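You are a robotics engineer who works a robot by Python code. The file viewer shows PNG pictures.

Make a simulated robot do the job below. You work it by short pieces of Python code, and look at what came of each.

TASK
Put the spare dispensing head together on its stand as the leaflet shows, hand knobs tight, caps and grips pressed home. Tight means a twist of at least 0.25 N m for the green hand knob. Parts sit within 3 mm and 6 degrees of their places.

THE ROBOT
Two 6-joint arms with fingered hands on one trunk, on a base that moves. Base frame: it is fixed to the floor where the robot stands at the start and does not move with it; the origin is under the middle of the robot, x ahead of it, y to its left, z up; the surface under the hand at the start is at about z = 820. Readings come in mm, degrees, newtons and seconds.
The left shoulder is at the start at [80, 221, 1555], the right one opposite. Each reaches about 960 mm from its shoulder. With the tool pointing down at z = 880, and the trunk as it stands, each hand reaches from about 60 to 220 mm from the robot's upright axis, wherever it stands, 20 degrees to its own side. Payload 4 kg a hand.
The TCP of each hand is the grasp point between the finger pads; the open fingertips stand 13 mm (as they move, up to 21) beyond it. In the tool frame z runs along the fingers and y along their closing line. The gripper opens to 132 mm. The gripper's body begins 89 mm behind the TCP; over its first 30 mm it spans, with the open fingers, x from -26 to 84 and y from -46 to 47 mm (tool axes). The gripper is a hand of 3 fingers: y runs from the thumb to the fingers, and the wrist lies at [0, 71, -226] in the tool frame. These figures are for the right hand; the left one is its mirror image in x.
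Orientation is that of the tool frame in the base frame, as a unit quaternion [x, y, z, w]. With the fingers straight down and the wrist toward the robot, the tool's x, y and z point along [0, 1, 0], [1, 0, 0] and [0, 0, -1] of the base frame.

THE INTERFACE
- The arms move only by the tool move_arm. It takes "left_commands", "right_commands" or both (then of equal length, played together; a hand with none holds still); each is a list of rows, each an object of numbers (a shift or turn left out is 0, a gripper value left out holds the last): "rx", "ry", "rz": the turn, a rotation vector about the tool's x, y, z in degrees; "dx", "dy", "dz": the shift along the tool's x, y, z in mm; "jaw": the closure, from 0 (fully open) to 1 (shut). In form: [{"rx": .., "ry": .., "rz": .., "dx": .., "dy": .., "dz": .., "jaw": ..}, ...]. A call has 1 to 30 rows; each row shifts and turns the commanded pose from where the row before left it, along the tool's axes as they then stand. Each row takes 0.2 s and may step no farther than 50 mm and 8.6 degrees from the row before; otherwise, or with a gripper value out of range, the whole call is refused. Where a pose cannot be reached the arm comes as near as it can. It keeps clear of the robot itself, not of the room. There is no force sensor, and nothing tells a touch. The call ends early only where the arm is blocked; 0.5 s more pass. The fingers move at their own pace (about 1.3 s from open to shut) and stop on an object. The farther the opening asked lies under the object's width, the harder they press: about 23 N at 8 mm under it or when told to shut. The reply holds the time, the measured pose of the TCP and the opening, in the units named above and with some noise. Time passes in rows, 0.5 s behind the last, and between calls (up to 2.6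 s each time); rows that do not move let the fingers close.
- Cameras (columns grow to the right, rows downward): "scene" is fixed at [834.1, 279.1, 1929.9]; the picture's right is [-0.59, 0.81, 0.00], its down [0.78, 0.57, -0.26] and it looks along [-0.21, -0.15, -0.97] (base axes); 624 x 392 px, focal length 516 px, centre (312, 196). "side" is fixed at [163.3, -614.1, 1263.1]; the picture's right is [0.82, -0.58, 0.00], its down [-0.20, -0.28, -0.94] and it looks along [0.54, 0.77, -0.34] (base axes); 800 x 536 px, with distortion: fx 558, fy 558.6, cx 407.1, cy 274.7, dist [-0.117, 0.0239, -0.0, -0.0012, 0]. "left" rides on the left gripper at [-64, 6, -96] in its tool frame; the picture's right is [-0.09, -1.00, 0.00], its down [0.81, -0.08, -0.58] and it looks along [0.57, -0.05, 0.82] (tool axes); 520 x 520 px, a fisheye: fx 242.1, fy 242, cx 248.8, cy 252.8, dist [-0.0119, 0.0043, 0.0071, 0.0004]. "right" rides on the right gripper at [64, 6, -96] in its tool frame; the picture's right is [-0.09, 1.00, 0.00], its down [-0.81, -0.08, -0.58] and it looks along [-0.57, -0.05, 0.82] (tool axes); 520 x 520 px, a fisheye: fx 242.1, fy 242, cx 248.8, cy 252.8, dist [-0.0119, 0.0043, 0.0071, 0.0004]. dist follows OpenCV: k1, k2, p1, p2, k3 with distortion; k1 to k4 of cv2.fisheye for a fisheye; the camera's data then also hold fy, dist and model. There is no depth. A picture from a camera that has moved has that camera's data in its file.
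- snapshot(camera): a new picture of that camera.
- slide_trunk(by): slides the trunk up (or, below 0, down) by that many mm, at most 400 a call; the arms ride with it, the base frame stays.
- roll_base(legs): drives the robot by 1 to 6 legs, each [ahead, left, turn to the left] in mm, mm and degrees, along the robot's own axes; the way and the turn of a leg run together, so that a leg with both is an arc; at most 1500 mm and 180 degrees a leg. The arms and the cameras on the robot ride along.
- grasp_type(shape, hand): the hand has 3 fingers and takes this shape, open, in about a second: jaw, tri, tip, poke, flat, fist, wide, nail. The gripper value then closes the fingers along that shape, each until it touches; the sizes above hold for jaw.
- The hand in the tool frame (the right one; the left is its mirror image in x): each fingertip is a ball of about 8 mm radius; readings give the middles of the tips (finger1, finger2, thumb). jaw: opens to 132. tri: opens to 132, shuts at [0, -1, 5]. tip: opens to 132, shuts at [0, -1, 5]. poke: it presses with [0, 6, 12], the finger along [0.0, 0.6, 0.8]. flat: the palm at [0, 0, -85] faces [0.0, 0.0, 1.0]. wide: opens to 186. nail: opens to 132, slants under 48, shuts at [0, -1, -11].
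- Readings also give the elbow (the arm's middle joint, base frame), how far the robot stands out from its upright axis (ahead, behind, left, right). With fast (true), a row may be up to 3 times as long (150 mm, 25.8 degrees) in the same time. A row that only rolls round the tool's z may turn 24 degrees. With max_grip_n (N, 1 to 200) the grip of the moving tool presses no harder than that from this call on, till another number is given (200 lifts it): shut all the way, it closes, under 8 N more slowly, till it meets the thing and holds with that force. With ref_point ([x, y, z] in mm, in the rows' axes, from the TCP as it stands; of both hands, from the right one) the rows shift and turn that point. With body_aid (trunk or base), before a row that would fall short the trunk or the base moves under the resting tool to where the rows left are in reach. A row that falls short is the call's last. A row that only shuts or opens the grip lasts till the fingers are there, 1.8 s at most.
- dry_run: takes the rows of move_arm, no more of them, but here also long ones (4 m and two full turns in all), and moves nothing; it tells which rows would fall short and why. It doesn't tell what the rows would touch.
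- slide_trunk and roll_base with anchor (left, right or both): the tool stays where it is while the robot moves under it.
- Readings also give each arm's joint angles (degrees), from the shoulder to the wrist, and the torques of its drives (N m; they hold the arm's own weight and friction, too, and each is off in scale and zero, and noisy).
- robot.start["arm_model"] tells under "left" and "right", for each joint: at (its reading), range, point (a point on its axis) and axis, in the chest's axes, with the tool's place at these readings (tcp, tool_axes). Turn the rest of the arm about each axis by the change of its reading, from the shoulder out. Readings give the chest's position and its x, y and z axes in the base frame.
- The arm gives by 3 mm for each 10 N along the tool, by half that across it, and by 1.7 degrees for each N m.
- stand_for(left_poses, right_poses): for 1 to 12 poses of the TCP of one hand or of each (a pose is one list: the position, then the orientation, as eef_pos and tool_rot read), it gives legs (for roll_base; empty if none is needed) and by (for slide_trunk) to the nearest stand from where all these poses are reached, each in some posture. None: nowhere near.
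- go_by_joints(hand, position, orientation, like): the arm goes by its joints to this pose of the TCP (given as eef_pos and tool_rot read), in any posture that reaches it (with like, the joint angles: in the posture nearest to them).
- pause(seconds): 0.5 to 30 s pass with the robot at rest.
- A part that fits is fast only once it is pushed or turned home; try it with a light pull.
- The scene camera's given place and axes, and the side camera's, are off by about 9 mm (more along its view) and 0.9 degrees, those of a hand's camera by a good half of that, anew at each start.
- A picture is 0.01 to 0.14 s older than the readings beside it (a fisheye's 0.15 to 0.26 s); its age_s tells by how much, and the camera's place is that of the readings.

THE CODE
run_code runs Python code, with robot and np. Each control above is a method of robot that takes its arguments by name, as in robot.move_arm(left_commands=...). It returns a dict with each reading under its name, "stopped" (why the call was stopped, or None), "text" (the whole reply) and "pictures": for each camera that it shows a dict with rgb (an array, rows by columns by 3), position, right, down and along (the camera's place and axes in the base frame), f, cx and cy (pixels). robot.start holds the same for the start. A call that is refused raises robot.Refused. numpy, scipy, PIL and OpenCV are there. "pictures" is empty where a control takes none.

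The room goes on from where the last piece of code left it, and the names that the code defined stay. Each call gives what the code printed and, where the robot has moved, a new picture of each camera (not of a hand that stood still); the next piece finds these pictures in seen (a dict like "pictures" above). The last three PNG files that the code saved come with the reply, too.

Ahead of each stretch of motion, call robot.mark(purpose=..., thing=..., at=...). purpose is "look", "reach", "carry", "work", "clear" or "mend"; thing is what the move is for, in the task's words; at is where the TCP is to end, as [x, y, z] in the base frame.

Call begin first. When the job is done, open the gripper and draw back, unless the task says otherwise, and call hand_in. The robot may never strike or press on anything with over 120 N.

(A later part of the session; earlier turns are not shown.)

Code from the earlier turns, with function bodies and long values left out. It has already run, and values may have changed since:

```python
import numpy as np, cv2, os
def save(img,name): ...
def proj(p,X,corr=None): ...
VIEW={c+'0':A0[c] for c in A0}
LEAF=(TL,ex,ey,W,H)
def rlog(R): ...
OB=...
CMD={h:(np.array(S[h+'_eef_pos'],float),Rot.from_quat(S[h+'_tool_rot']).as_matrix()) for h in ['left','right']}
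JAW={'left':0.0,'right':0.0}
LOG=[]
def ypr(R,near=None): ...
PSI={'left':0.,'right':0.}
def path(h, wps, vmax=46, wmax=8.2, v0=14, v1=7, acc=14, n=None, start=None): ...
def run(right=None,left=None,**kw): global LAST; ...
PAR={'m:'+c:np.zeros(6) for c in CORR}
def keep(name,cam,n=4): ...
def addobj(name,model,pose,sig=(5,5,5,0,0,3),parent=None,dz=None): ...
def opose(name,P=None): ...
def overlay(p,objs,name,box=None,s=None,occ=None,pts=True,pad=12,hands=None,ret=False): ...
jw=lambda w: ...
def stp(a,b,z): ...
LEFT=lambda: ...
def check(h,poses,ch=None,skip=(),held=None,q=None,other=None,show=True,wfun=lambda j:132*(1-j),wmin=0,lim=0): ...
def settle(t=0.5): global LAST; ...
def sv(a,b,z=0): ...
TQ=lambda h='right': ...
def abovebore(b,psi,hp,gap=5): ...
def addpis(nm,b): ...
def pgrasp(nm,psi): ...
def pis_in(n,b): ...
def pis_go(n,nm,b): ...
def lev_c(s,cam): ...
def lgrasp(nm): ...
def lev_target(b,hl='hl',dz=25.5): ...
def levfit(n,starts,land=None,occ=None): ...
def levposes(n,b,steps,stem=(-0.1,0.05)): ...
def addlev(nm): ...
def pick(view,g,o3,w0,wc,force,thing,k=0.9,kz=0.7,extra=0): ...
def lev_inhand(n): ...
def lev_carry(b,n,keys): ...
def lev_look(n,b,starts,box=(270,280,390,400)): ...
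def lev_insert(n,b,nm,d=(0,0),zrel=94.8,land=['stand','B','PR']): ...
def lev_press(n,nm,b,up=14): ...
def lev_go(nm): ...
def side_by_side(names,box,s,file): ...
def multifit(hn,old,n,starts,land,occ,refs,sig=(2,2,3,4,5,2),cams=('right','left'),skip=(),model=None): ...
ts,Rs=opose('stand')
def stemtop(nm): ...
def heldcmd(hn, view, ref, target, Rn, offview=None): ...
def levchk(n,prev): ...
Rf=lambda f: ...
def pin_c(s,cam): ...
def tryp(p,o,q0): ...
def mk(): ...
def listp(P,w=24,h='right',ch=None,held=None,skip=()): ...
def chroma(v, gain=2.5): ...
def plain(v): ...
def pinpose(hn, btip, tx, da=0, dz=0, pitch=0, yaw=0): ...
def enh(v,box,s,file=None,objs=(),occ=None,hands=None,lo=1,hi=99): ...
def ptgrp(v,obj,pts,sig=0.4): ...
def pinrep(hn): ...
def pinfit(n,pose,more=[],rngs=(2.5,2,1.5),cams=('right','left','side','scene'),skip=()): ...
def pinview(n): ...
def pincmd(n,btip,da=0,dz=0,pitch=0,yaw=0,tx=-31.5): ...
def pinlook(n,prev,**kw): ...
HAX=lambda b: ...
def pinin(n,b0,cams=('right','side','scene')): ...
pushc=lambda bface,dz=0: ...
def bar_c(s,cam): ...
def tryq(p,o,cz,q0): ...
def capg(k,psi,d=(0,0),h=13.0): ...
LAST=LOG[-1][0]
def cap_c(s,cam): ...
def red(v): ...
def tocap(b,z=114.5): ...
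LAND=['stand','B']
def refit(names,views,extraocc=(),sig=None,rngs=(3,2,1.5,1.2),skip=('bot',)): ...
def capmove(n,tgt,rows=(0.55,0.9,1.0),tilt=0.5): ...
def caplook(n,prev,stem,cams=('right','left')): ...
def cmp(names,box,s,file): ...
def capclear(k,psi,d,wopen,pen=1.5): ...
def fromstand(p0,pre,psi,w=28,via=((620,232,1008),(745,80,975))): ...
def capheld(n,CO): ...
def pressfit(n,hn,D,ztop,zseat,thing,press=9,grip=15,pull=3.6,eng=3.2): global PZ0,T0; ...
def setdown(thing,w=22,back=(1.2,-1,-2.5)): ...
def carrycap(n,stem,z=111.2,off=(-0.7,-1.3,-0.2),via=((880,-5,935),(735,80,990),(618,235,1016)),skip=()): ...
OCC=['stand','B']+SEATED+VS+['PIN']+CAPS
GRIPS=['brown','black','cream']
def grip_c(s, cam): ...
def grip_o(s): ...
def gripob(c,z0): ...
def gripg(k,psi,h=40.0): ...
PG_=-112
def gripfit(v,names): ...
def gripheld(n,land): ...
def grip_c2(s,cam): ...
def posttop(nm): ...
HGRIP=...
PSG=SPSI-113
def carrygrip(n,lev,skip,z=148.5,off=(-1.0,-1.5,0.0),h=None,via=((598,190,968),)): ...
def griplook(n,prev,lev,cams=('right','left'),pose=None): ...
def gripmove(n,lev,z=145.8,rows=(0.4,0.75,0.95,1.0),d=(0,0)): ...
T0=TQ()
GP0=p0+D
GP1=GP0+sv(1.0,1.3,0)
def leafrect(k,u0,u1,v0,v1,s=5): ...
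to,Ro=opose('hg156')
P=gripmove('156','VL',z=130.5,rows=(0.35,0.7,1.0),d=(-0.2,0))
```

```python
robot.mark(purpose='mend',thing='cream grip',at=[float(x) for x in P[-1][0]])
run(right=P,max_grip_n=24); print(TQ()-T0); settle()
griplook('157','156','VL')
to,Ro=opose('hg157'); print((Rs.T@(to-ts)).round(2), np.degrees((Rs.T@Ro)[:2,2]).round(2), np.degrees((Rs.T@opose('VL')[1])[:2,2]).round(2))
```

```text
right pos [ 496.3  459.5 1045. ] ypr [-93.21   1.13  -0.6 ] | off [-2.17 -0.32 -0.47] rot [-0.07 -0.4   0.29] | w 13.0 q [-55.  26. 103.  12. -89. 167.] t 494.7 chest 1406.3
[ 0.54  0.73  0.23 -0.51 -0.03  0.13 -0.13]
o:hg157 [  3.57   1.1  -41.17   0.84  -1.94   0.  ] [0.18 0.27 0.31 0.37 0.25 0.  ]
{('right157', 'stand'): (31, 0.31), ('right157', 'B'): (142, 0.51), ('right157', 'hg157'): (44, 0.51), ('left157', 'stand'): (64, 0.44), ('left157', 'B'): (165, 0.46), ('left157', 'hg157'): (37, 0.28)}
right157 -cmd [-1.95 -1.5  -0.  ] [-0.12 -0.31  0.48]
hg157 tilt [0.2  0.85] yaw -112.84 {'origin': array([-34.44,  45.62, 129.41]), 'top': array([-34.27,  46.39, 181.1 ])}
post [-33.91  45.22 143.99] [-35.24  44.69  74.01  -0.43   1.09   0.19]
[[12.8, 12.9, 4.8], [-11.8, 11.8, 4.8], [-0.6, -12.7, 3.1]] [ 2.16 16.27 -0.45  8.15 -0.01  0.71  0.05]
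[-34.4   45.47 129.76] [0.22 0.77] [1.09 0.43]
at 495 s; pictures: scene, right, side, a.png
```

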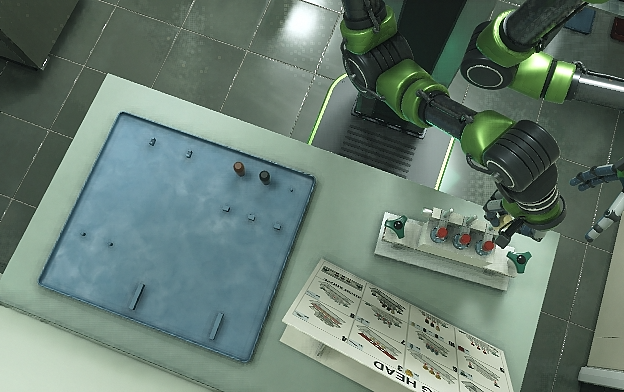

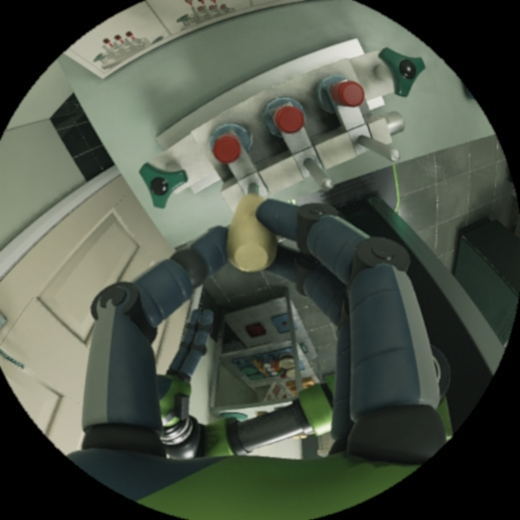

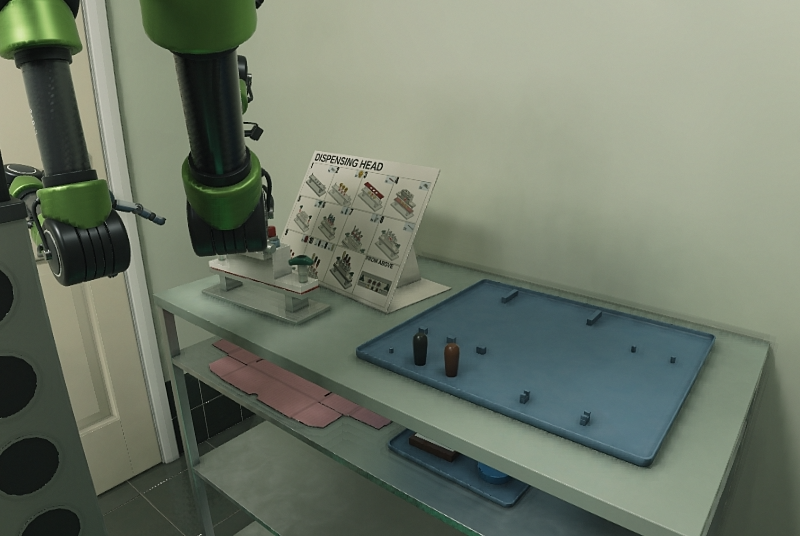

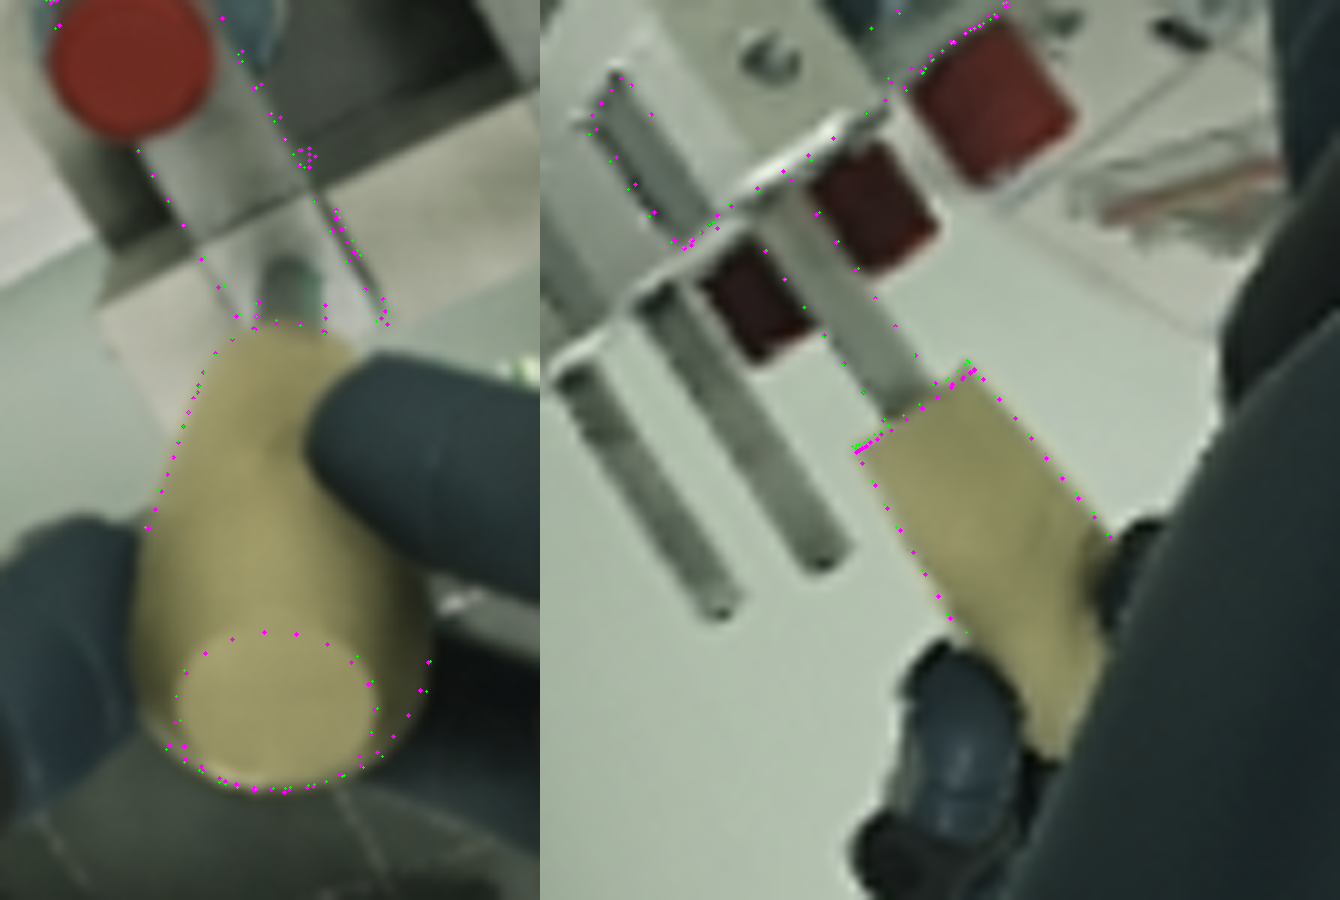

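```python
for r_,c in LOG[-9:]:
    p=np.array(r_['right_eef_pos']); Rm=Rotation.from_quat(r_['right_tool_rot']).as_matrix() if 'Rotation' in globals() else None
    pc,Rc=c['right']; print(r_['time'],pc.round(1),ypr(Rc,-93).round(1),'off',(p-pc).round(1),None if Rm is None else np.degrees(rlog(Rm@Rc.T)).round(2),r_['right_fingertips'],np.array(r_[[k for k in r_ if 'right' in k and 'torq' in k][0]]))
for k in ('150','151','152','153','154','156','157'):
    if 'o:hg'+k in PAR:
        to,Ro=opose('hg'+k); print(k,PAR['o:hg'+k].round(2),(Rs.T@(to-ts)).round(2),np.degrees((Rs.T@Ro)[:2,2]).round(2))
```

```text
477.3 [628.6  78.8 901.4] [-112.    0.    0.] off [ 2.4 -0.8 -0. ] None [[11.5, 25.0, 5.9], [-11.6, 24.3, 5.0], [0.1, -25.0, 5.3]] [ 0.92  4.02 -0.7   9.73  0.37  0.39  0.19]
480.1 [627.4  79.7 869.3] [-112.5   -0.1   -0.1] off [ 2.2 -0.6 -1.2] None [[12.4, 15.2, 5.3], [-11.7, 15.6, 4.9], [-0.4, -15.9, 3.4]] [ 1.68  5.03 -0.68  9.07  0.38  0.37  0.15]
484.1 [ 498.1  457.7 1067.3] [-93.5   0.2  -0.1] off [-0.7  0.1 -1.4] None [[12.5, 13.8, 5.1], [-11.3, 14.6, 4.3], [0.2, -17.4, 3.8]] [ 1.3  16.28 -0.04  8.45  0.12  0.56  0.19]
485.8 [ 498.2  456.3 1063.3] [-93.5   4.2  -1.3] off [-1.  -1.  -1.4] None [[12.5, 13.8, 5.1], [-11.3, 14.6, 4.3], [0.2, -17.4, 3.8]] [ 2.01 15.35 -0.01  8.67  0.2   0.66  0.1 ]
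487.9 [ 498.   456.7 1057.8] [-93.5   4.2  -1.3] off [-3.3 -0.6 -0.5] None [[11.5, 13.5, 4.6], [-12.3, 12.7, 4.3], [0.7, -12.8, 2.9]] [ 1.9  16.34 -0.16  8.09  0.21  0.6   0.16]
489.2 [ 498.   456.7 1042.3] [-93.5   4.2  -1.3] off [-1.8 -2.3  2.6] None [[11.8, 12.4, 3.3], [-12.4, 12.2, 4.7], [0.7, -12.8, 2.9]] [ 1.08 12.66 -0.33  5.26 -0.08  0.72  0.05]
490.9 [ 498.5  458.2 1037.3] [-93.5   4.2  -1.3] off [-1.6 -0.5  6.4] None [[12.1, 13.8, 5.1], [-11.8, 11.8, 4.8], [0.0, -12.4, 2.4]] [ 3.11  8.08 -0.31  3.64 -0.63  0.2  -0.06]
493.2 [ 498.5  458.2 1052. ] [-93.5   4.2  -1.3] off [0.1 1.4 0.6] None [[12.1, 13.8, 5.1], [-11.8, 11.8, 4.8], [0.0, -12.1, 1.5]] [ 1.58 15.88 -0.37  8.7   0.03  0.71  0.07]
494.7 [ 498.5  459.8 1045.5] [-93.5   1.2  -1. ] off [-2.2 -0.3 -0.5] None [[12.8, 12.9, 4.8], [-11.8, 11.8, 4.8], [-0.6, -12.7, 3.1]] [ 2.22 16.71 -0.21  7.8   0.05  0.69  0.1 ]
150 [  3.57   1.16 -42.11   0.36  -4.3   -0.  ] [-34.48  42.53 150.01] [1.13 3.91]
151 [  3.89   1.17 -42.53   0.76  -5.03  -0.  ] [-34.66  43.66 145.49] [0.77 0.63]
152 [  2.92   0.97 -42.25   1.3   -2.17   0.  ] [-34.61  43.99 128.46] [-0.87 -1.79]
153 [  4.33   1.28 -40.05   1.61  -2.91   0.  ] [-34.39  44.31 128.83] [-0.91 -1.17]
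154 [  3.81   0.93 -40.87   0.26  -1.76   0.  ] [-33.59  45.23 136.94] [-0.01 -2.7 ]
156 [  3.77   0.89 -40.88   0.2   -1.71   0.  ] [-33.62  45.25 136.89] [ 0.02 -2.76]
157 [  3.57   1.1  -41.17   0.84  -1.94   0.  ] [-34.4   45.47 129.76] [0.22 0.77]
at 495 s; pictures: none, as the robot has not moved
```

```python
T0=TQ(); p0,R=CMD['right']; j=JAW['right']; ps=PSI['right']; PZ0=p0+[0.3,-0.3,-1.2]
robot.mark(purpose='work',thing='cream grip',at=[float(x) for x in PZ0])
run(right=[(PZ0+[0,0,-z],R,j,ps) for z in (2,5.5,9,12,14,14,14)],max_grip_n=30); print('pressed',TQ()-T0,LAST['right_fingertips'])
griplook('158','157','VL')
to,Ro=opose('hg158'); print((Rs.T@(to-ts)).round(2), np.degrees((Rs.T@Ro)[:2,2]).round(2), np.degrees((Rs.T@opose('VL')[1])[:2,2]).round(2))
```

```text
right pos [ 497.2  458.2 1040.3] ypr [-93.21   1.47  -0.61] | off [-1.57 -1.32 10.03] rot [ 0.27 -0.41  0.29] | w 15.3 q [-54.  26. 102.  12. -88. 167.] t 496.6 chest 1405.8
pressed [ 0.2  -8.99 -0.24 -7.36 -0.69 -0.6  -0.08] [[11.7, 14.1, 5.3], [-11.8, 14.2, 5.0], [0.1, -10.6, 1.0]]
o:hg158 [  4.36   0.86 -37.24   0.5   -1.5    0.  ] [0.16 0.22 0.28 0.3  0.21 0.  ]
{('right158', 'stand'): (32, 0.36), ('right158', 'B'): (143, 0.47), ('right158', 'hg158'): (39, 0.39), ('left158', 'stand'): (67, 0.41), ('left158', 'B'): (166, 0.5), ('left158', 'hg158'): (36, 0.27)}
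right158 -cmd [-1.8  -1.41 10.94] [ 0.31 -0.37  0.47]
hg158 tilt [ 0.15 -0.07] yaw -112.85 {'origin': array([-34.48,  44.8 , 129.03]), 'top': array([-34.34,  44.74, 180.73])}
post [-33.98  44.57 144.04] [-35.25  44.48  74.05  -0.06   1.04   0.64]
[[11.7, 14.1, 5.3], [-11.8, 14.2, 5.0], [0.1, -10.6, 1.0]] [ 2.36  7.28 -0.69  0.79 -0.7   0.11 -0.03]
[-34.51  44.75 129.  ] [ 0.14 -0.09] [1.04 0.07]
at 497 s; pictures: scene, right, side, a.png
```

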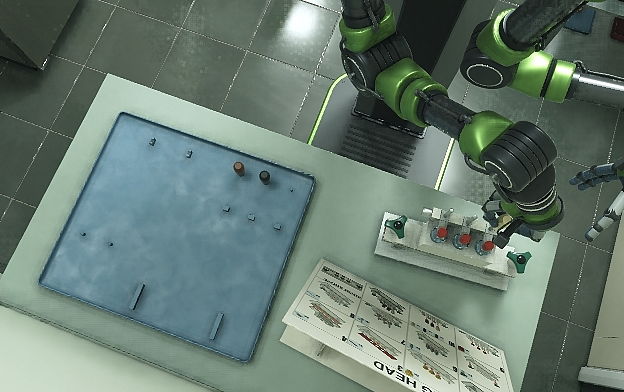

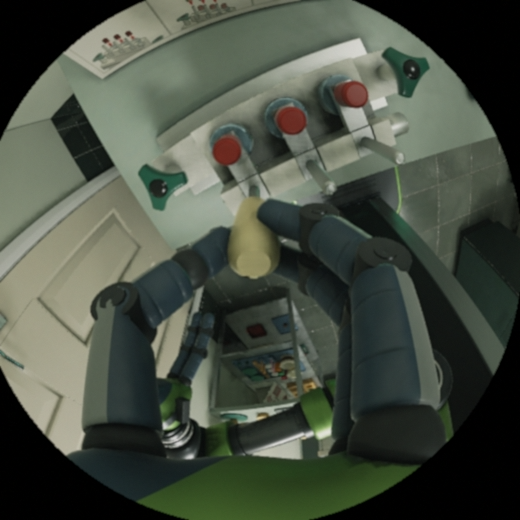

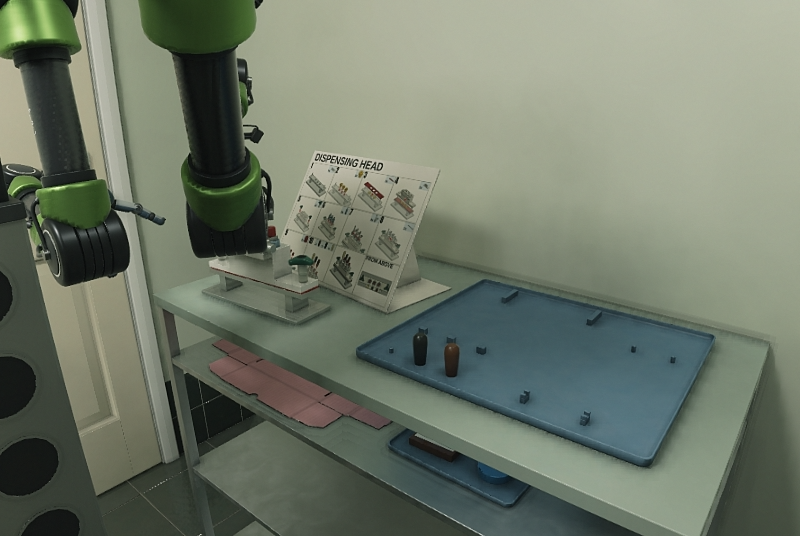

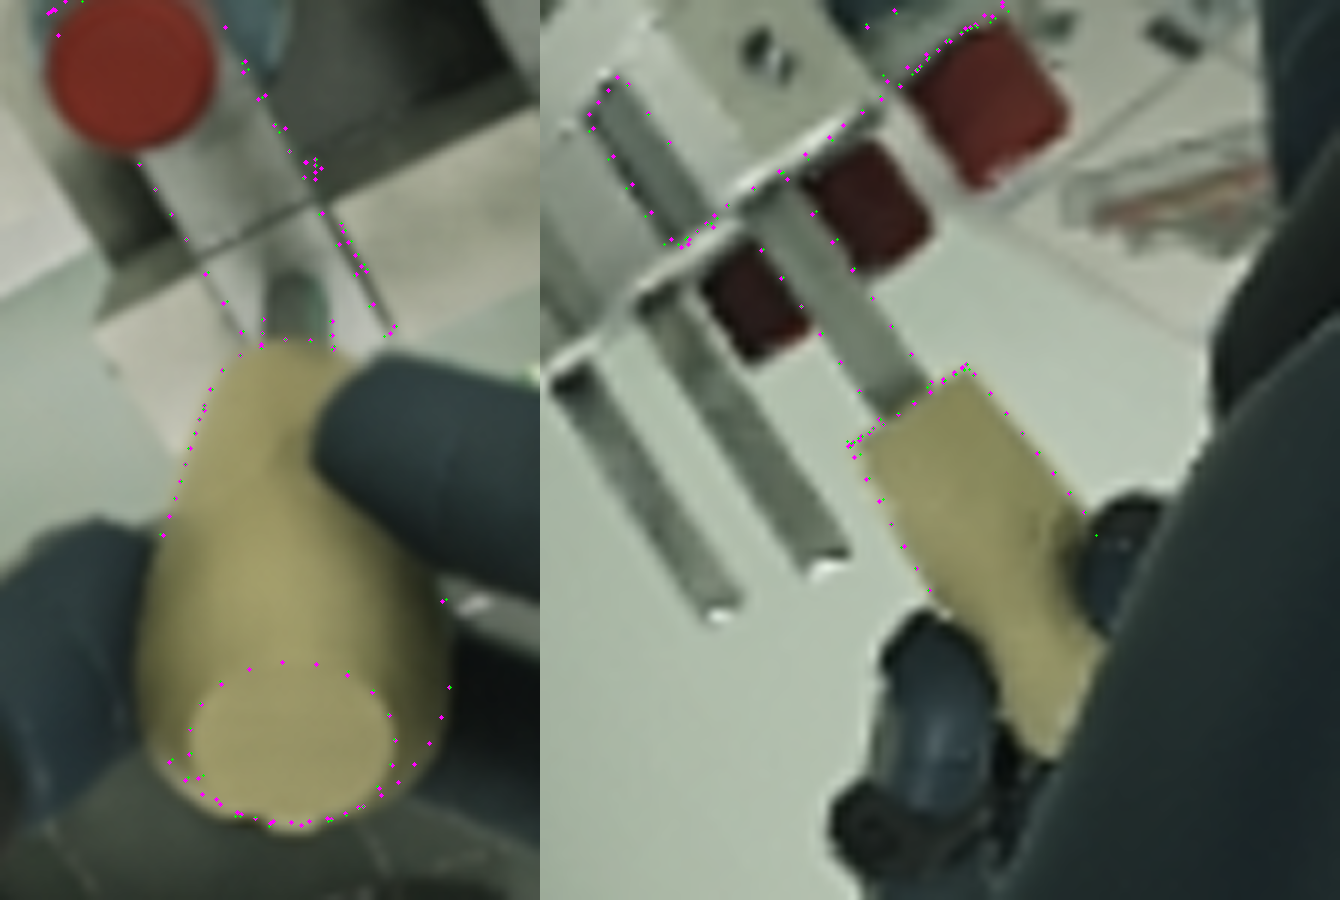

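```python
run(right=[(PZ0+[0,0,z],R,j,ps) for z in (-10,-6,-2,1,2,2)]); print('pulled',TQ()-T0,LAST['right_fingertips'])
griplook('159','158','VL')
to,Ro=opose('hg159'); print((Rs.T@(to-ts)).round(2), np.degrees((Rs.T@Ro)[:2,2]).round(2), np.degrees((Rs.T@opose('VL')[1])[:2,2]).round(2))
```

```text
right pos [ 497.9  460.1 1042.3] ypr [-93.09   1.13  -0.72] | off [-0.87  0.58 -3.97] rot [-0.07 -0.29  0.41] | w 13.3 q [-54.  26. 102.  12. -89. 167.] t 498.4 chest 1407.5
pulled [-0.27  3.69 -0.23  2.56  0.19  0.29  0.11] [[11.7, 14.1, 5.3], [-11.8, 14.2, 5.0], [-1.1, -12.5, 1.6]]
o:hg159 [  4.47   0.9  -38.4    0.57  -1.24   0.  ] [0.16 0.22 0.31 0.34 0.24 0.  ]
{('right159', 'stand'): (31, 0.24), ('right159', 'B'): (151, 0.51), ('right159', 'hg159'): (43, 0.53), ('left159', 'stand'): (67, 0.38), ('left159', 'B'): (162, 0.46), ('left159', 'hg159'): (36, 0.39)}
right159 -cmd [-0.84 -1.77 -2.61] [ 0.02 -0.23  0.47]
hg159 tilt [ 0.2  -0.06] yaw -112.85 {'origin': array([-33.85,  43.9 , 130.34]), 'top': array([-33.66,  43.85, 182.04])}
post [-34.37  44.58 144.26] [-35.1   44.22  74.26  -0.29   0.6    0.34]
[[11.7, 14.1, 5.3], [-11.8, 14.2, 5.0], [-1.1, -12.5, 1.6]] [ 1.89 19.96 -0.68 10.71  0.18  1.    0.16]
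[-33.74  43.92 130.66] [ 0.25 -0.07] [0.59 0.29]
at 498 s; pictures: scene, right, side, a.png
```

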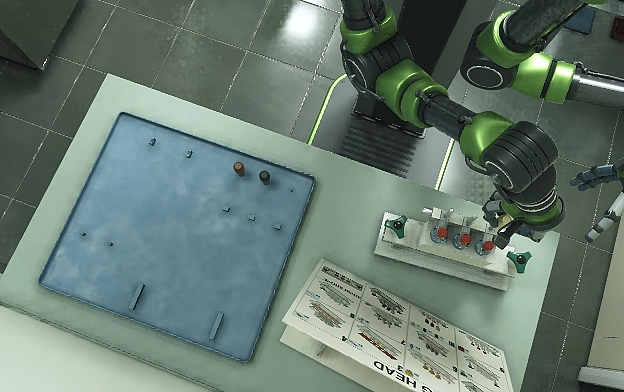

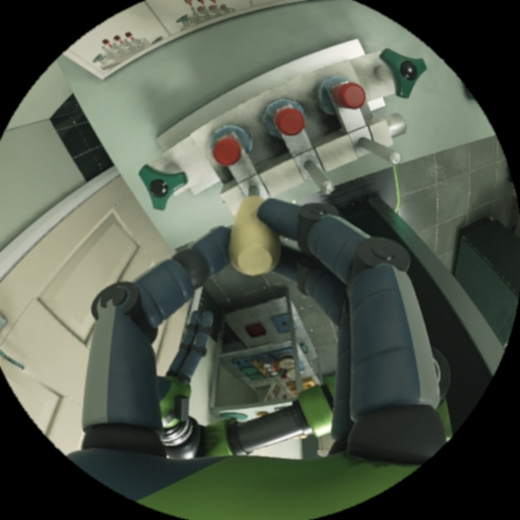

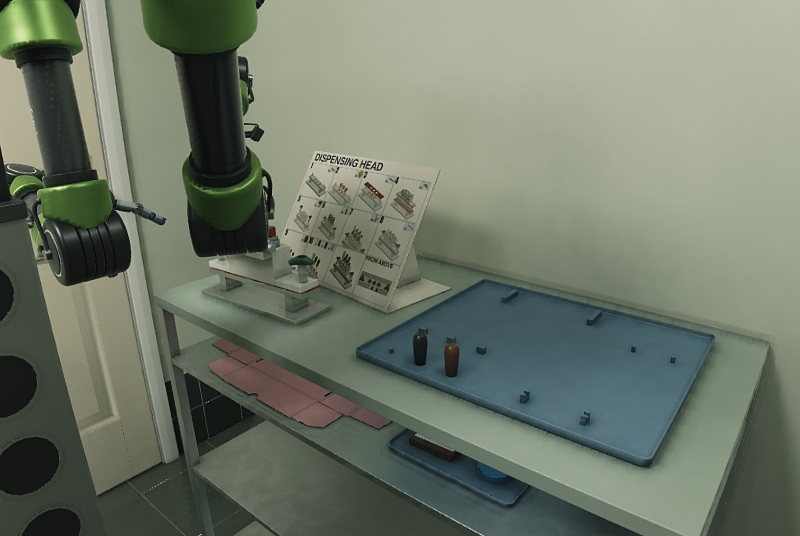

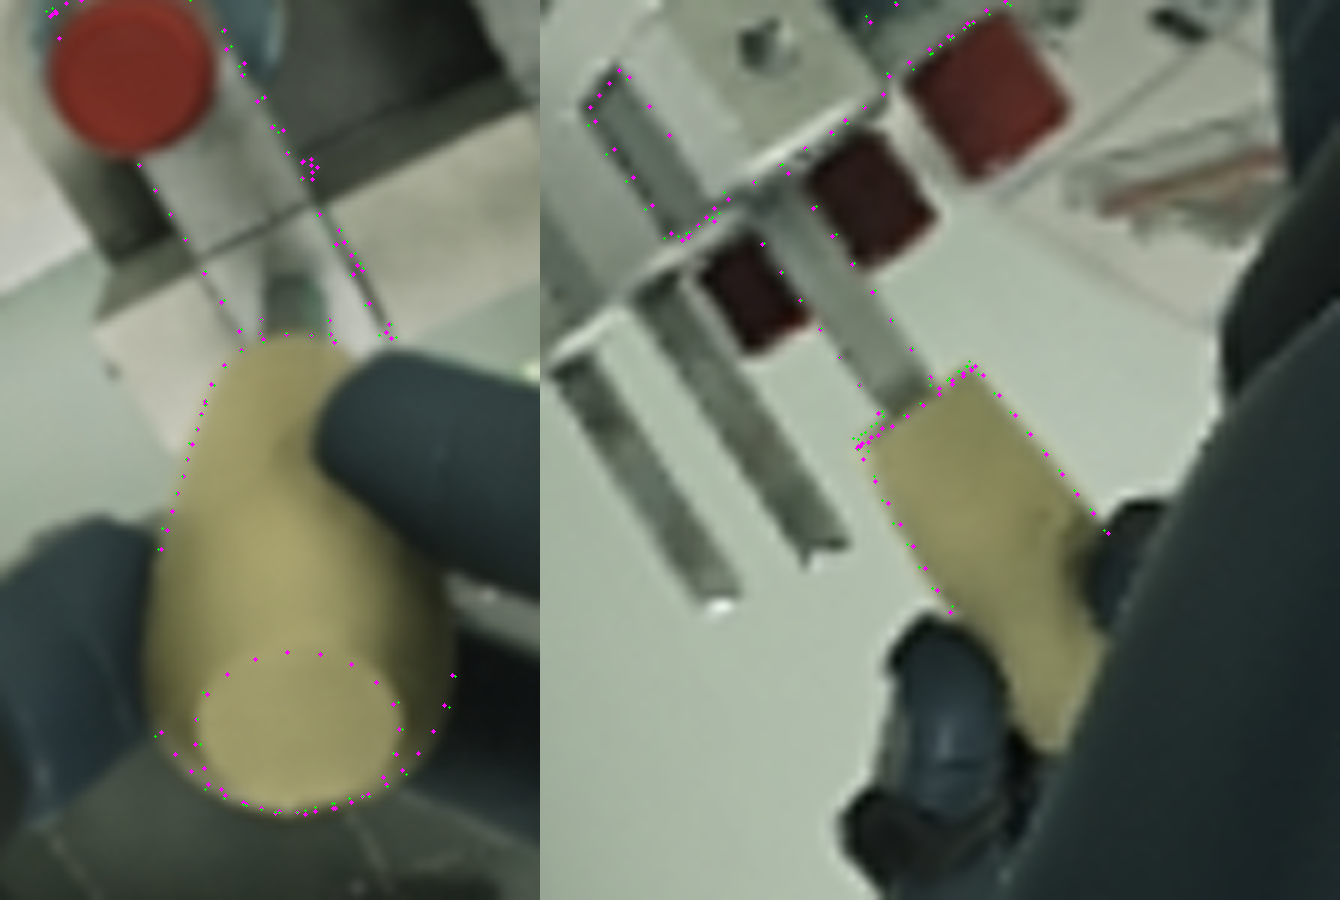

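```python
print(GRIPS,OCC,LAND); print([k for k in OB]); print({k:opose(k)[0].round(1) for k in GRIPS}); print(HGRIP, PG_, PSG)
```

```text
['brown', 'black', 'cream'] ['stand', 'B', 'PR', 'PM', 'PL', 'VL', 'VM', 'VR', 'PIN', 'CR', 'CM', 'CL'] ['stand', 'B']
['table', 'leaflet', 'wall', 'stand', 'brown', 'black', 'cream', 'rest1', 'rest2', 'pin', 'body', 'lugs', 'flange', 'kL', 'kLh', 'kR', 'kRh', 'PR', 'PRs', 'PM', 'PMs', 'PL', 'PLs', 'VL', 'VLp', 'VM', 'VMp', 'VR', 'VRp', 'rim', 'CR', 'CM', 'CL']
{'brown': array([662.3, -38.7, 824.9]), 'black': array([645.5,  18.6, 824.9]), 'cream': array([628.1,  76.5, 824.9])}
[[ 0.   2.2  4.  12. ]
 [ 0.   2.2 14.  11.5]
 [ 0.   2.2 24.  10.5]
 [ 0.   2.2 35.   9.6]
 [ 5.   2.2 40.5  4. ]
 [-5.   2.2 40.5  4. ]
 [ 0.   7.2 40.5  4. ]
 [ 0.  -2.8 40.5  4. ]] -112 -93.17717947399035
at 498 s; pictures: none, as the robot has not moved
```

```python
addobj('GL','grip',[-34.4,44.5,129.0,0,0.6,0],(1,1,1,1.5,1.5,1e-3),'stand')
GRIPS.remove('cream'); OB.pop('cream')
def addgripob(nm):
    c=opose(nm)[0]+opose(nm)[1][:,2]*35*[1,1,0]
    for i,o in enumerate(gripob(c,opose(nm)[0][2])): OB[nm+str(i)]=o
addgripob('GL'); OCC.append('GL')
GK=lambda nm:[nm+str(i) for i in range(4)]
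pn=PZ0+[0,0,-3.2]
g=gripg('black',PG_,h=42); pre=g+[0,0,32]-np.array([2,-.5,0])
st=(pn,R,jw(28),ps)
W=[(pn+[0,0,22],(ps,0.8,-0.6),jw(28)),(pn+sv(0,-8,0)+[0,0,40],(ps-1,0,0),jw(29)),(stp(-32,-112,0)*[1,1,0]+[0,0,pn[2]+18],(-99,0,0),jw(30)),((605,170,985),(-106,0,0),jw(30)),(pre+[-3,8,18],(PG_,0,0),jw(30)),(pre,(PG_,0,0),jw(30))]
P=path('right',W,v0=11,v1=5,start=st); listp([st]+P,w=28); check('right',P,other=LEFT(),wmin=28,lim=-5)
```

```text
[ 499.  460. 1041.] [-94.   1.  -1.] [-54.  26. 101.  12. -88. 167.] m 5 GL1 0.5
[ 499.  460. 1058.] [-94.   1.  -1.] [-54.  28. 102.  12. -90. 167.] m 5 GL2 1.8
[ 503.  447. 1081.] [-95.   0.   0.] [-54.  29. 105.  11. -95. 168.] m 4 GL3 13.4
[ 517.  407. 1077.] [-96.   0.   0.] [-50.  24. 112.  12. -97. 168.] m 4 GL3 21.6
[ 532.  365. 1071.] [-97.   0.   0.] [-46.  20. 118.  14. -99. 166.] m 6 VRp 40.9
[ 547.  323. 1063.] [-98.   0.   0.] [ -42.   16.  123.   16. -101.  164.] m 8 VRp 41.3
[ 562.  283. 1051.] [-100.    0.    0.] [ -37.   11.  126.   18. -101.  161.] m 11 VRp 69.1
[ 577.  246. 1031.] [-102.    0.    0.] [-31.   7. 129.  20. -99. 158.] m 14 kR 78.1
[ 591.  210. 1008.] [-104.    0.    0.] [-26.   2. 129.  22. -97. 154.] m 18 kR 73.0
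[604. 173. 986.] [-106.    0.    0.] [-20.  -2. 130.  24. -94. 150.] m 17 kR 91.9
[615. 133. 970.] [-108.    0.    0.] [-13.  -5. 130.  27. -94. 145.] m 17 black 110.8
[625.  92. 957.] [-110.    0.    0.] [ -5.  -8. 130.  30. -93. 140.] m 17 black 75.6
[633.  58. 943.] [-111.    0.    0.] [  2.  -9. 129.  32. -93. 135.] m 18 black 52.7
[639.  35. 927.] [-112.    0.    0.] [  6. -10. 127.  34. -93. 130.] m 20 black 37.3
[643.  24. 912.] [-112.    0.    0.] [  8. -11. 125.  34. -92. 127.] m 22 black 23.4
[644.  21. 903.] [-112.    0.    0.] [  9. -11. 123.  35. -91. 126.] m 24 black 16.4
right 15 rows; ik err 0.0 margin (3.6, 'row', 1, 'J', 5) dq 8 qend [  9. -11. 123.  35. -91. 126.] [('GL2', (1.8, 0)), ('GL1', (2.1, 0)), ('GL3', (3.7, 0)), ('black', (16.4, 14)), ('GL0', (17.2, 0))]
at 498 s; pictures: none, as the robot has not moved
```

```python
W=[(w[0],w[1],jw(31)) for w in W[:-1]]+[W[-1]]; st=(pn,R,jw(31),ps)
P=path('right',W,v0=11,v1=5,start=st); check('right',P,other=LEFT(),wmin=28,lim=0)
robot.mark(purpose='clear',thing='cream grip',at=[float(x) for x in pn+[0,0,40]])
run(right=[(pn,R,j,ps),(pn,R,j,ps),st]); print(TQ()-T0,LAST['right_fingertips'])
robot.mark(purpose='reach',thing='black grip',at=[float(x) for x in g])
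run(right=P); settle()
for cam in ('right','left'): keep(cam+'160',cam,4)
gripfit('right160',['black','brown'])
overlay(VIEW['right160'],['black','brown'],'/tmp/a.png',box=(170,140,350,320))
save(enh('left160',(270,270,380,400),8),'/tmp/b.png')
```

```text
right 15 rows; ik err 0.0 margin (3.6, 'row', 1, 'J', 5) dq 8 qend [  9. -11. 123.  35. -91. 126.] [('GL1', (3.1, 0)), ('GL2', (3.1, 0)), ('GL3', (5.0, 0)), ('black', (16.4, 14)), ('GL0', (17.7, 0))]
right pos [ 497.1  458.2 1040.3] ypr [-93.09   1.24  -0.61] | off [-1.67 -1.32 -0.77] rot [ 0.04 -0.41  0.41] | w 30.7 q [-54.  26. 102.  12. -88. 167.] t 500.2 chest 1407.6
[-0.22 -0.42  0.43  0.69  0.11 -0.15  0.06] [[12.3, 23.9, 4.9], [-11.9, 23.7, 4.6], [0.0, -23.4, 4.1]]
right pos [647.6  21.7 903.5] ypr [-111.68    0.18    0.32] | off [3.3  0.53 0.1 ] rot [ 0.05 -0.36  0.32] | w 29.7 q [  9. -11. 124.  34. -91. 125.] t 504.4 chest 1406.3
o:black [645.44  18.65  -0.     0.     0.    -0.  ] [0.07 0.07 0.   0.   0.   0.  ]
o:brown [662.27 -38.75  -0.    -0.     0.    -0.  ] [0.06 0.08 0.   0.   0.   0.  ]
v:right160 [-0.96 -0.12 -0.19 -0.04 -0.05 -0.05] [0.14 0.11 0.26 0.09 0.09 0.08]
/tmp/a.png right160 box [170, 140, 350, 320] s 6
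at 505 s; pictures: scene, right, side, a.png, b.png
```

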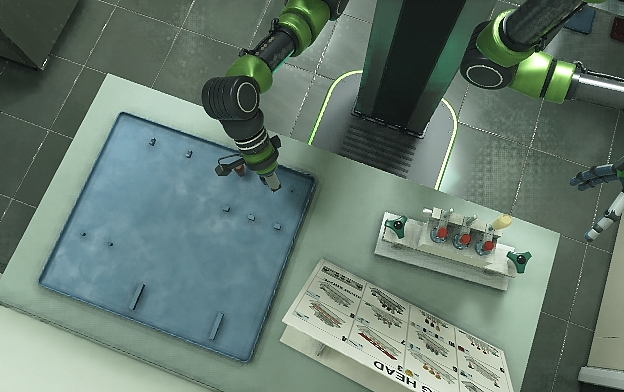

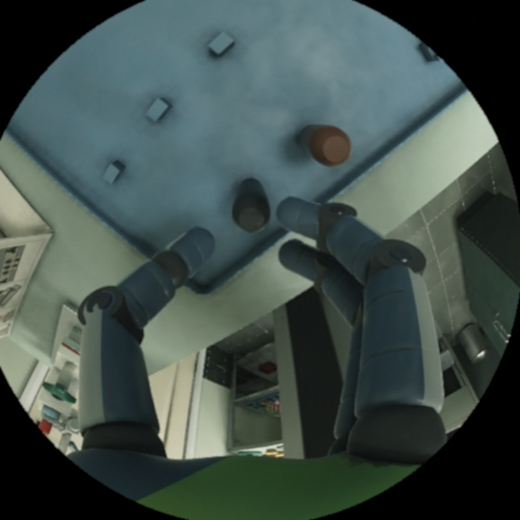

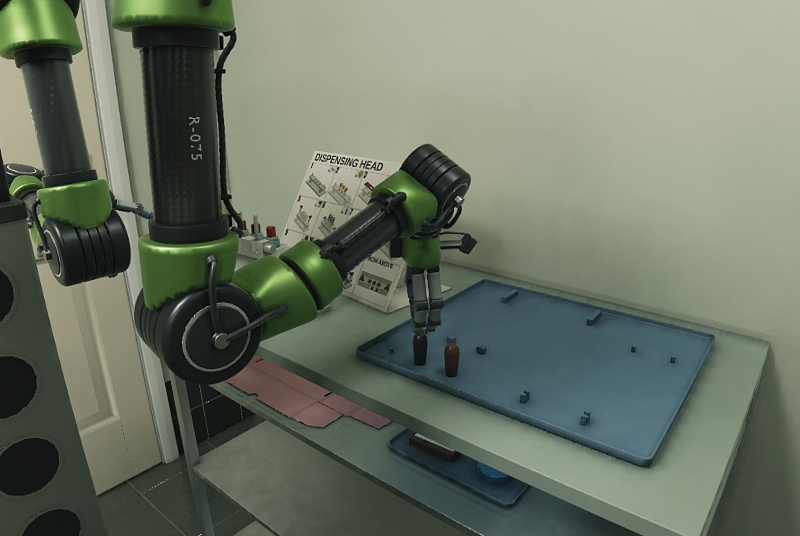

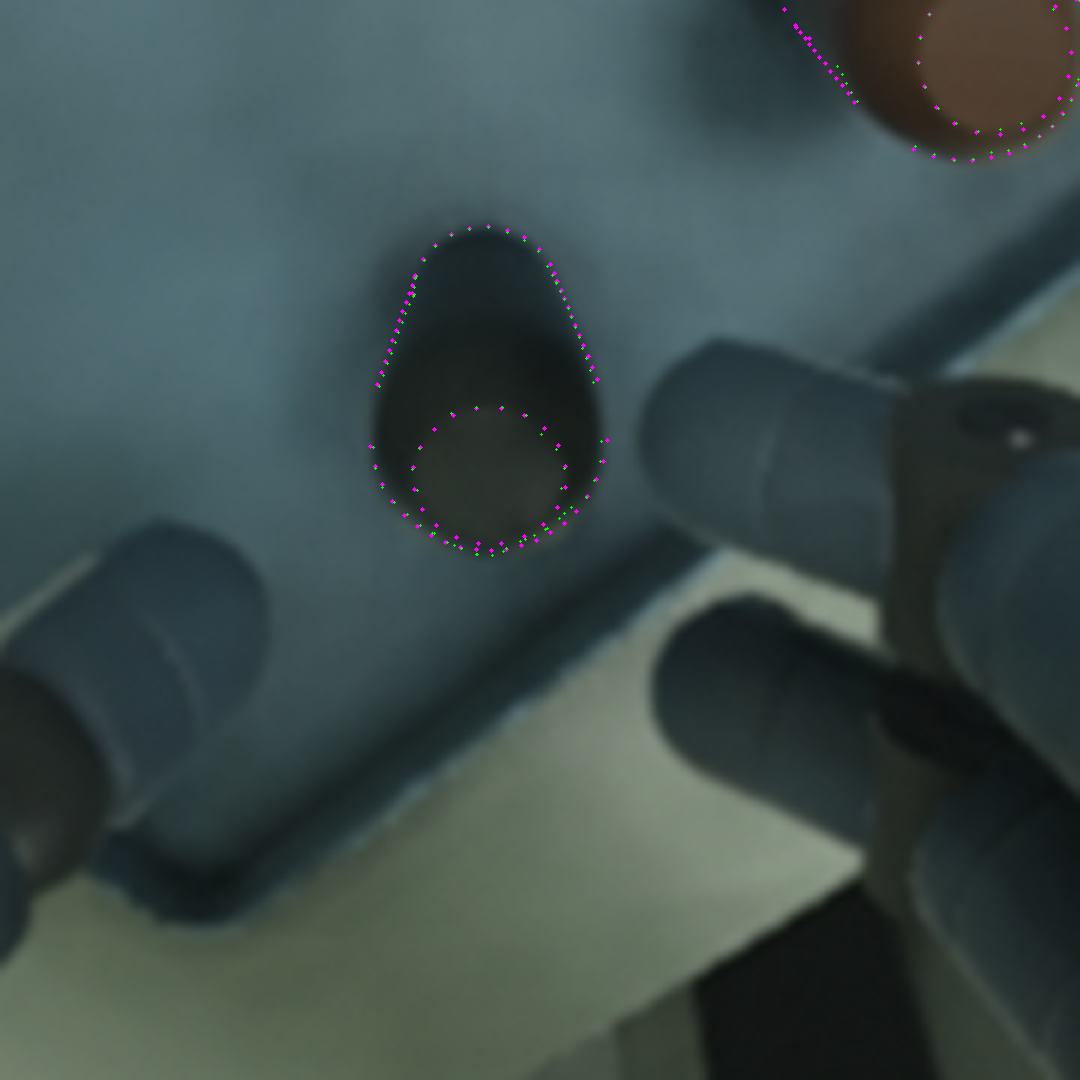

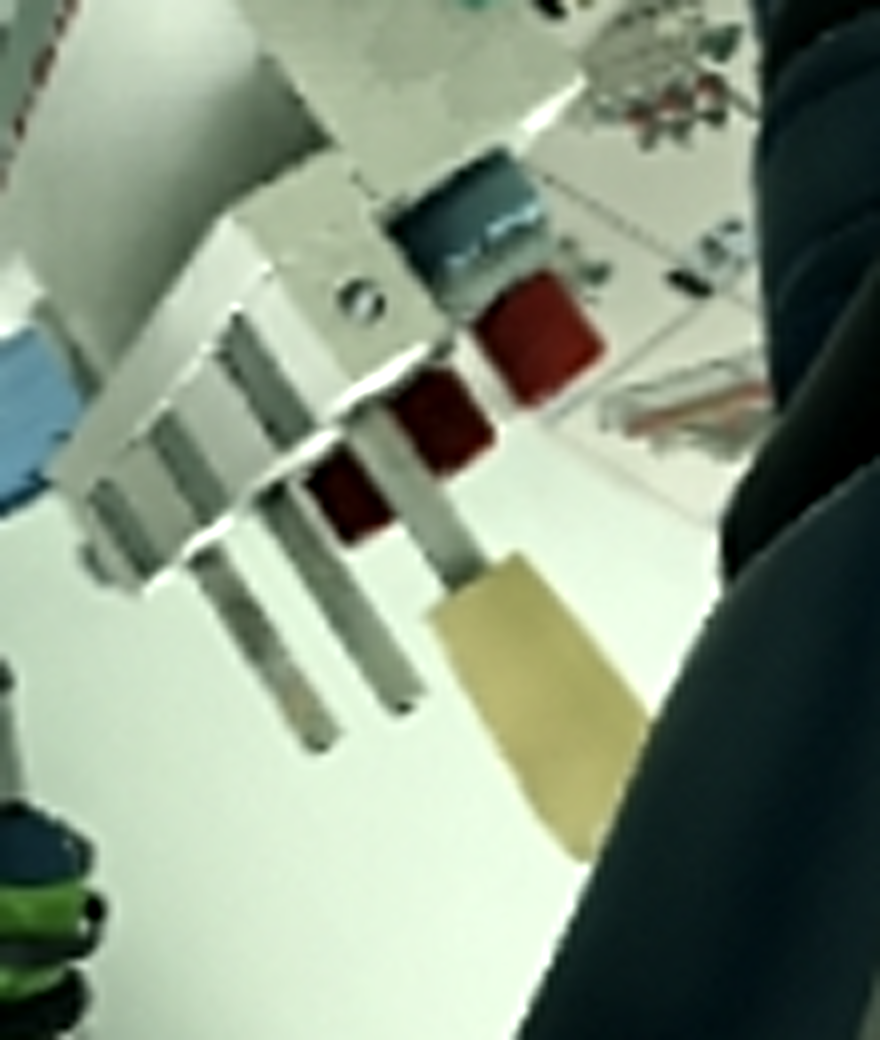

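```python
ey=np.array([np.cos(np.radians(PG_)),np.sin(np.radians(PG_)),0])
g=gripg('black',PG_,h=42)+ey*1.1
pick('right160',g,(PG_,0,0),30,9,15,'black grip',k=1,kz=.8)
settle(); gripheld('161',['brown'])
```

```text
right pos [645.7  19.  871.6] ypr [-111.79    0.07   -0.25] | off [ 1.71 -0.69  0.4 ] rot [ 0.12 -0.26  0.48] | w 15.8 q [  9. -12. 119.  35. -87. 122.] t 507.2 chest 1406.3
[[12.0, 14.1, 5.3], [-11.6, 16.5, 4.7], [-0.2, -14.5, 2.6]]
right161 tool [645.78  19.58 872.45] [-111.73   -0.     -0.32] -cmd [ 1.79 -0.11  1.24] [ 0.08 -0.17  0.53] adj [0.18 0.71 0.78 0.01 0.02 0.  ] sd [0.2  0.14 0.38]
{('right161', 'brown'): (62, 0.39)}
o:hg161 [  0.43   1.02 -43.49  -0.51   2.83   0.  ] [0.18 0.25 0.48 0.29 0.24 0.  ]
{('right161', 'hg161'): (54, 0.52)}
[646.35  18.9  828.96]
/tmp/a.png right161 box [200, 170, 310, 300] s 8
at 508 s; pictures: scene, right, side, a.png
```

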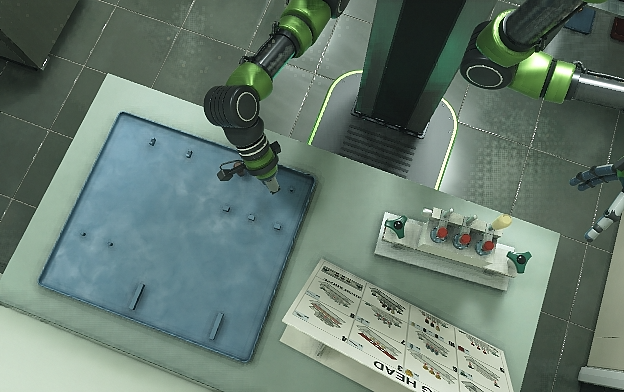

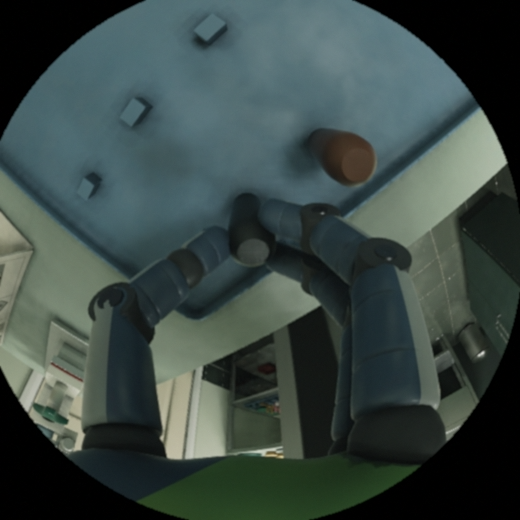

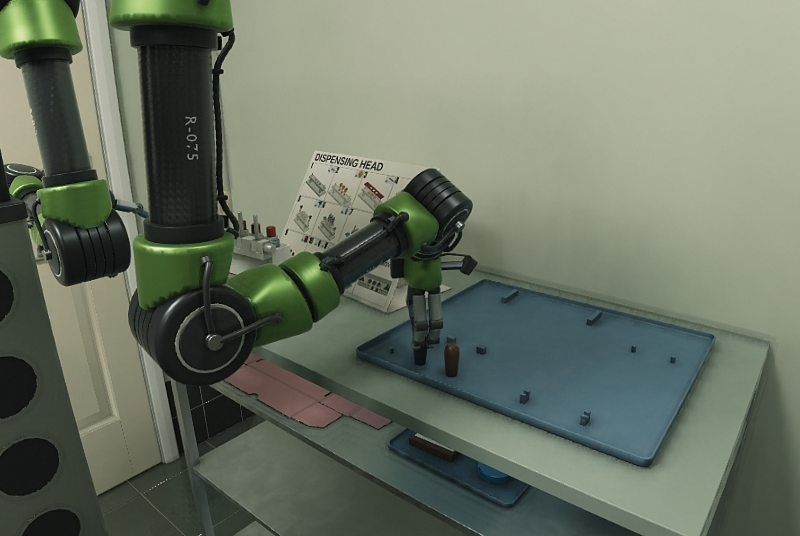

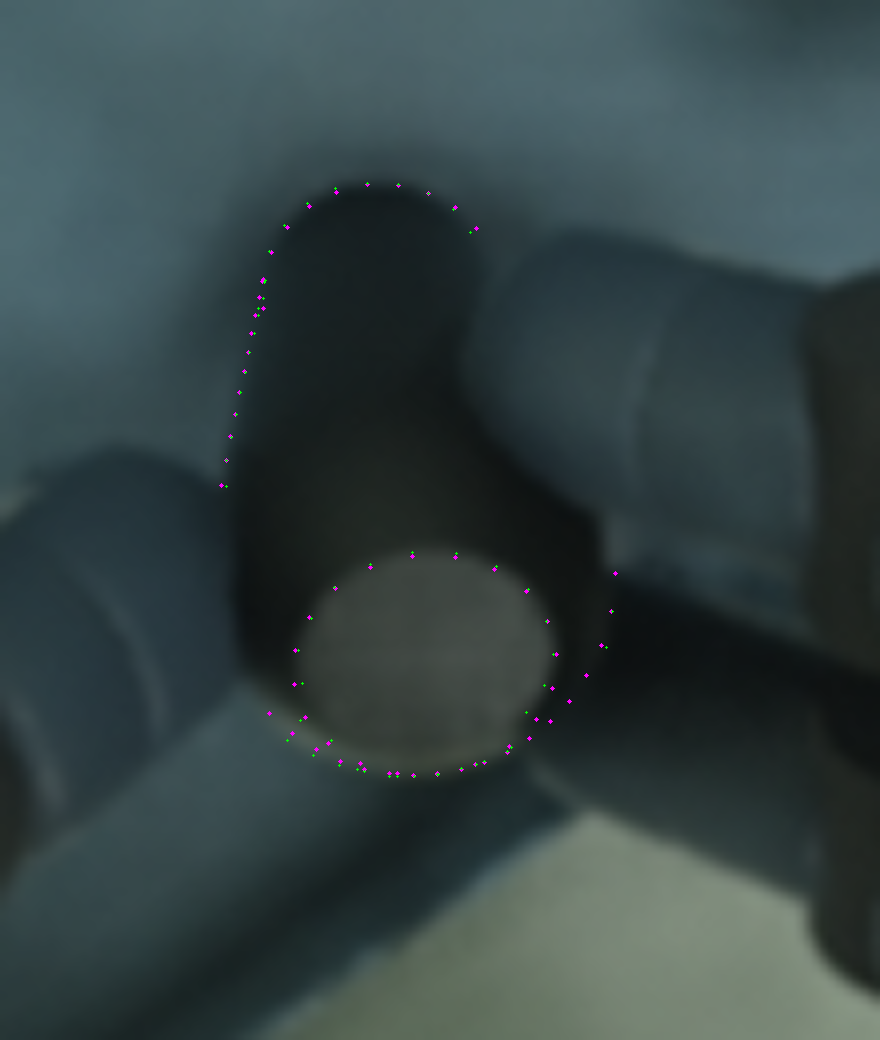

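```python
GRIPS.remove('black'); OB.pop('black')
P,e=carrygrip('161','VM',(),z=149.0,h=[1.5,1.0,-46.0],via=((612,150,972),))
```

```text
[644.  20. 887.] [-112.   -0.   -0.] [  9. -11. 121.  34. -89. 124.] m 26 table 18.3
[642.  28. 914.] [-112.    0.    0.] [  7. -10. 125.  34. -92. 128.] m 22 brown 41.2
[634.  63. 936.] [-110.    0.    0.] [  1.  -9. 127.  32. -93. 134.] m 20 table 67.0
[624. 104. 952.] [-109.    0.    0.] [ -7.  -7. 129.  29. -93. 140.] m 18 table 83.2
[614. 145. 969.] [-107.    0.    0.] [-14.  -4. 129.  26. -93. 146.] m 18 table 100.4
[602. 182. 992.] [-105.    0.    0.] [-21.  -0. 129.  24. -95. 151.] m 18 kR 91.4
[ 589.  218. 1016.] [-103.    0.    0.] [-27.   4. 129.  22. -98. 155.] m 17 kR 68.2
[ 574.  254. 1039.] [-101.    0.    0.] [ -32.    9.  128.   20. -100.  159.] m 13 kR 60.0
[ 559.  292. 1058.] [-99.   0.   0.] [ -38.   13.  125.   18. -102.  161.] m 11 pin 59.7
[ 543.  332. 1072.] [-97.   0.   0.] [ -43.   18.  122.   16. -102.  164.] m 8 VRp 34.0
[ 529.  366. 1079.] [-95.   0.   0.] [ -46.   21.  118.   15. -101.  165.] m 7 VRp 15.3
[ 520.  392. 1078.] [-94.   0.   0.] [-49.  23. 114.  14. -99. 165.] m 7 VRp 17.9
[ 514.  409. 1075.] [-93.   0.  -0.] [-50.  25. 111.  14. -97. 165.] m 7 VMp 11.7
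[ 512.  416. 1070.] [-93.   0.  -0.] [-51.  25. 110.  13. -96. 166.] m 6 VMp 6.2
right 14 rows; ik err 0.0 margin (6.3, 'row', 13, 'J', 5) dq 8 qend [-51.  25. 110.  13. -96. 166.] [('VMp', (6.2, 13)), ('GL3', (12.5, 13)), ('GL2', (12.9, 13)), ('GL1', (14.8, 13)), ('VRp', (15.3, 10))]
at 508 s; pictures: none, as the robot has not moved
```

```python
robot.mark(purpose='carry',thing='black grip',at=[float(x) for x in e+[0,0,-20]])
run(right=P); settle()
griplook('162','161','VM')
to,Ro=opose('hg162'); print((Rs.T@(to-ts)).round(2), np.degrees((Rs.T@Ro)[:2,2]).round(2), np.degrees((Rs.T@opose('VM')[1])[:2,2]).round(2))
```

```text
right pos [ 510.3  416.7 1069.8] ypr [-93.32   0.12   0.23] | off [-1.49  0.67 -0.02] rot [-0.15 -0.32  0.15] | w 16.1 q [-52.  24. 110.  12. -96. 166.] t 511.5 chest 1405.7
o:hg162 [ -0.04   0.12 -46.32  -0.76   3.29   0.  ] [0.12 0.19 0.37 0.3  0.22 0.  ]
{('right162', 'stand'): (32, 0.26), ('right162', 'B'): (135, 0.51), ('right162', 'hg162'): (48, 0.39), ('left162', 'stand'): (65, 0.41), ('left162', 'B'): (171, 0.49), ('left162', 'hg162'): (27, 0.46)}
right162 -cmd [-1.28 -0.41  0.29] [-0.19 -0.23  0.37]
hg162 tilt [-0.74 -3.34] yaw -112.94 {'origin': array([-34.98,   3.52, 148.97]), 'top': array([-35.65,   0.51, 200.58])}
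post [-35.29   0.9  143.85] [-35.51   0.63  73.85  -0.22   0.18  -0.06]
[[12.0, 14.1, 5.3], [-12.6, 15.2, 4.2], [-0.2, -14.5, 2.6]] [ 1.63 15.57 -0.47  8.01  0.1   0.53  0.1 ]
[-35.08   3.42 148.79] [-0.77 -3.38] [0.18 0.22]
at 512 s; pictures: scene, right, side, a.png
```

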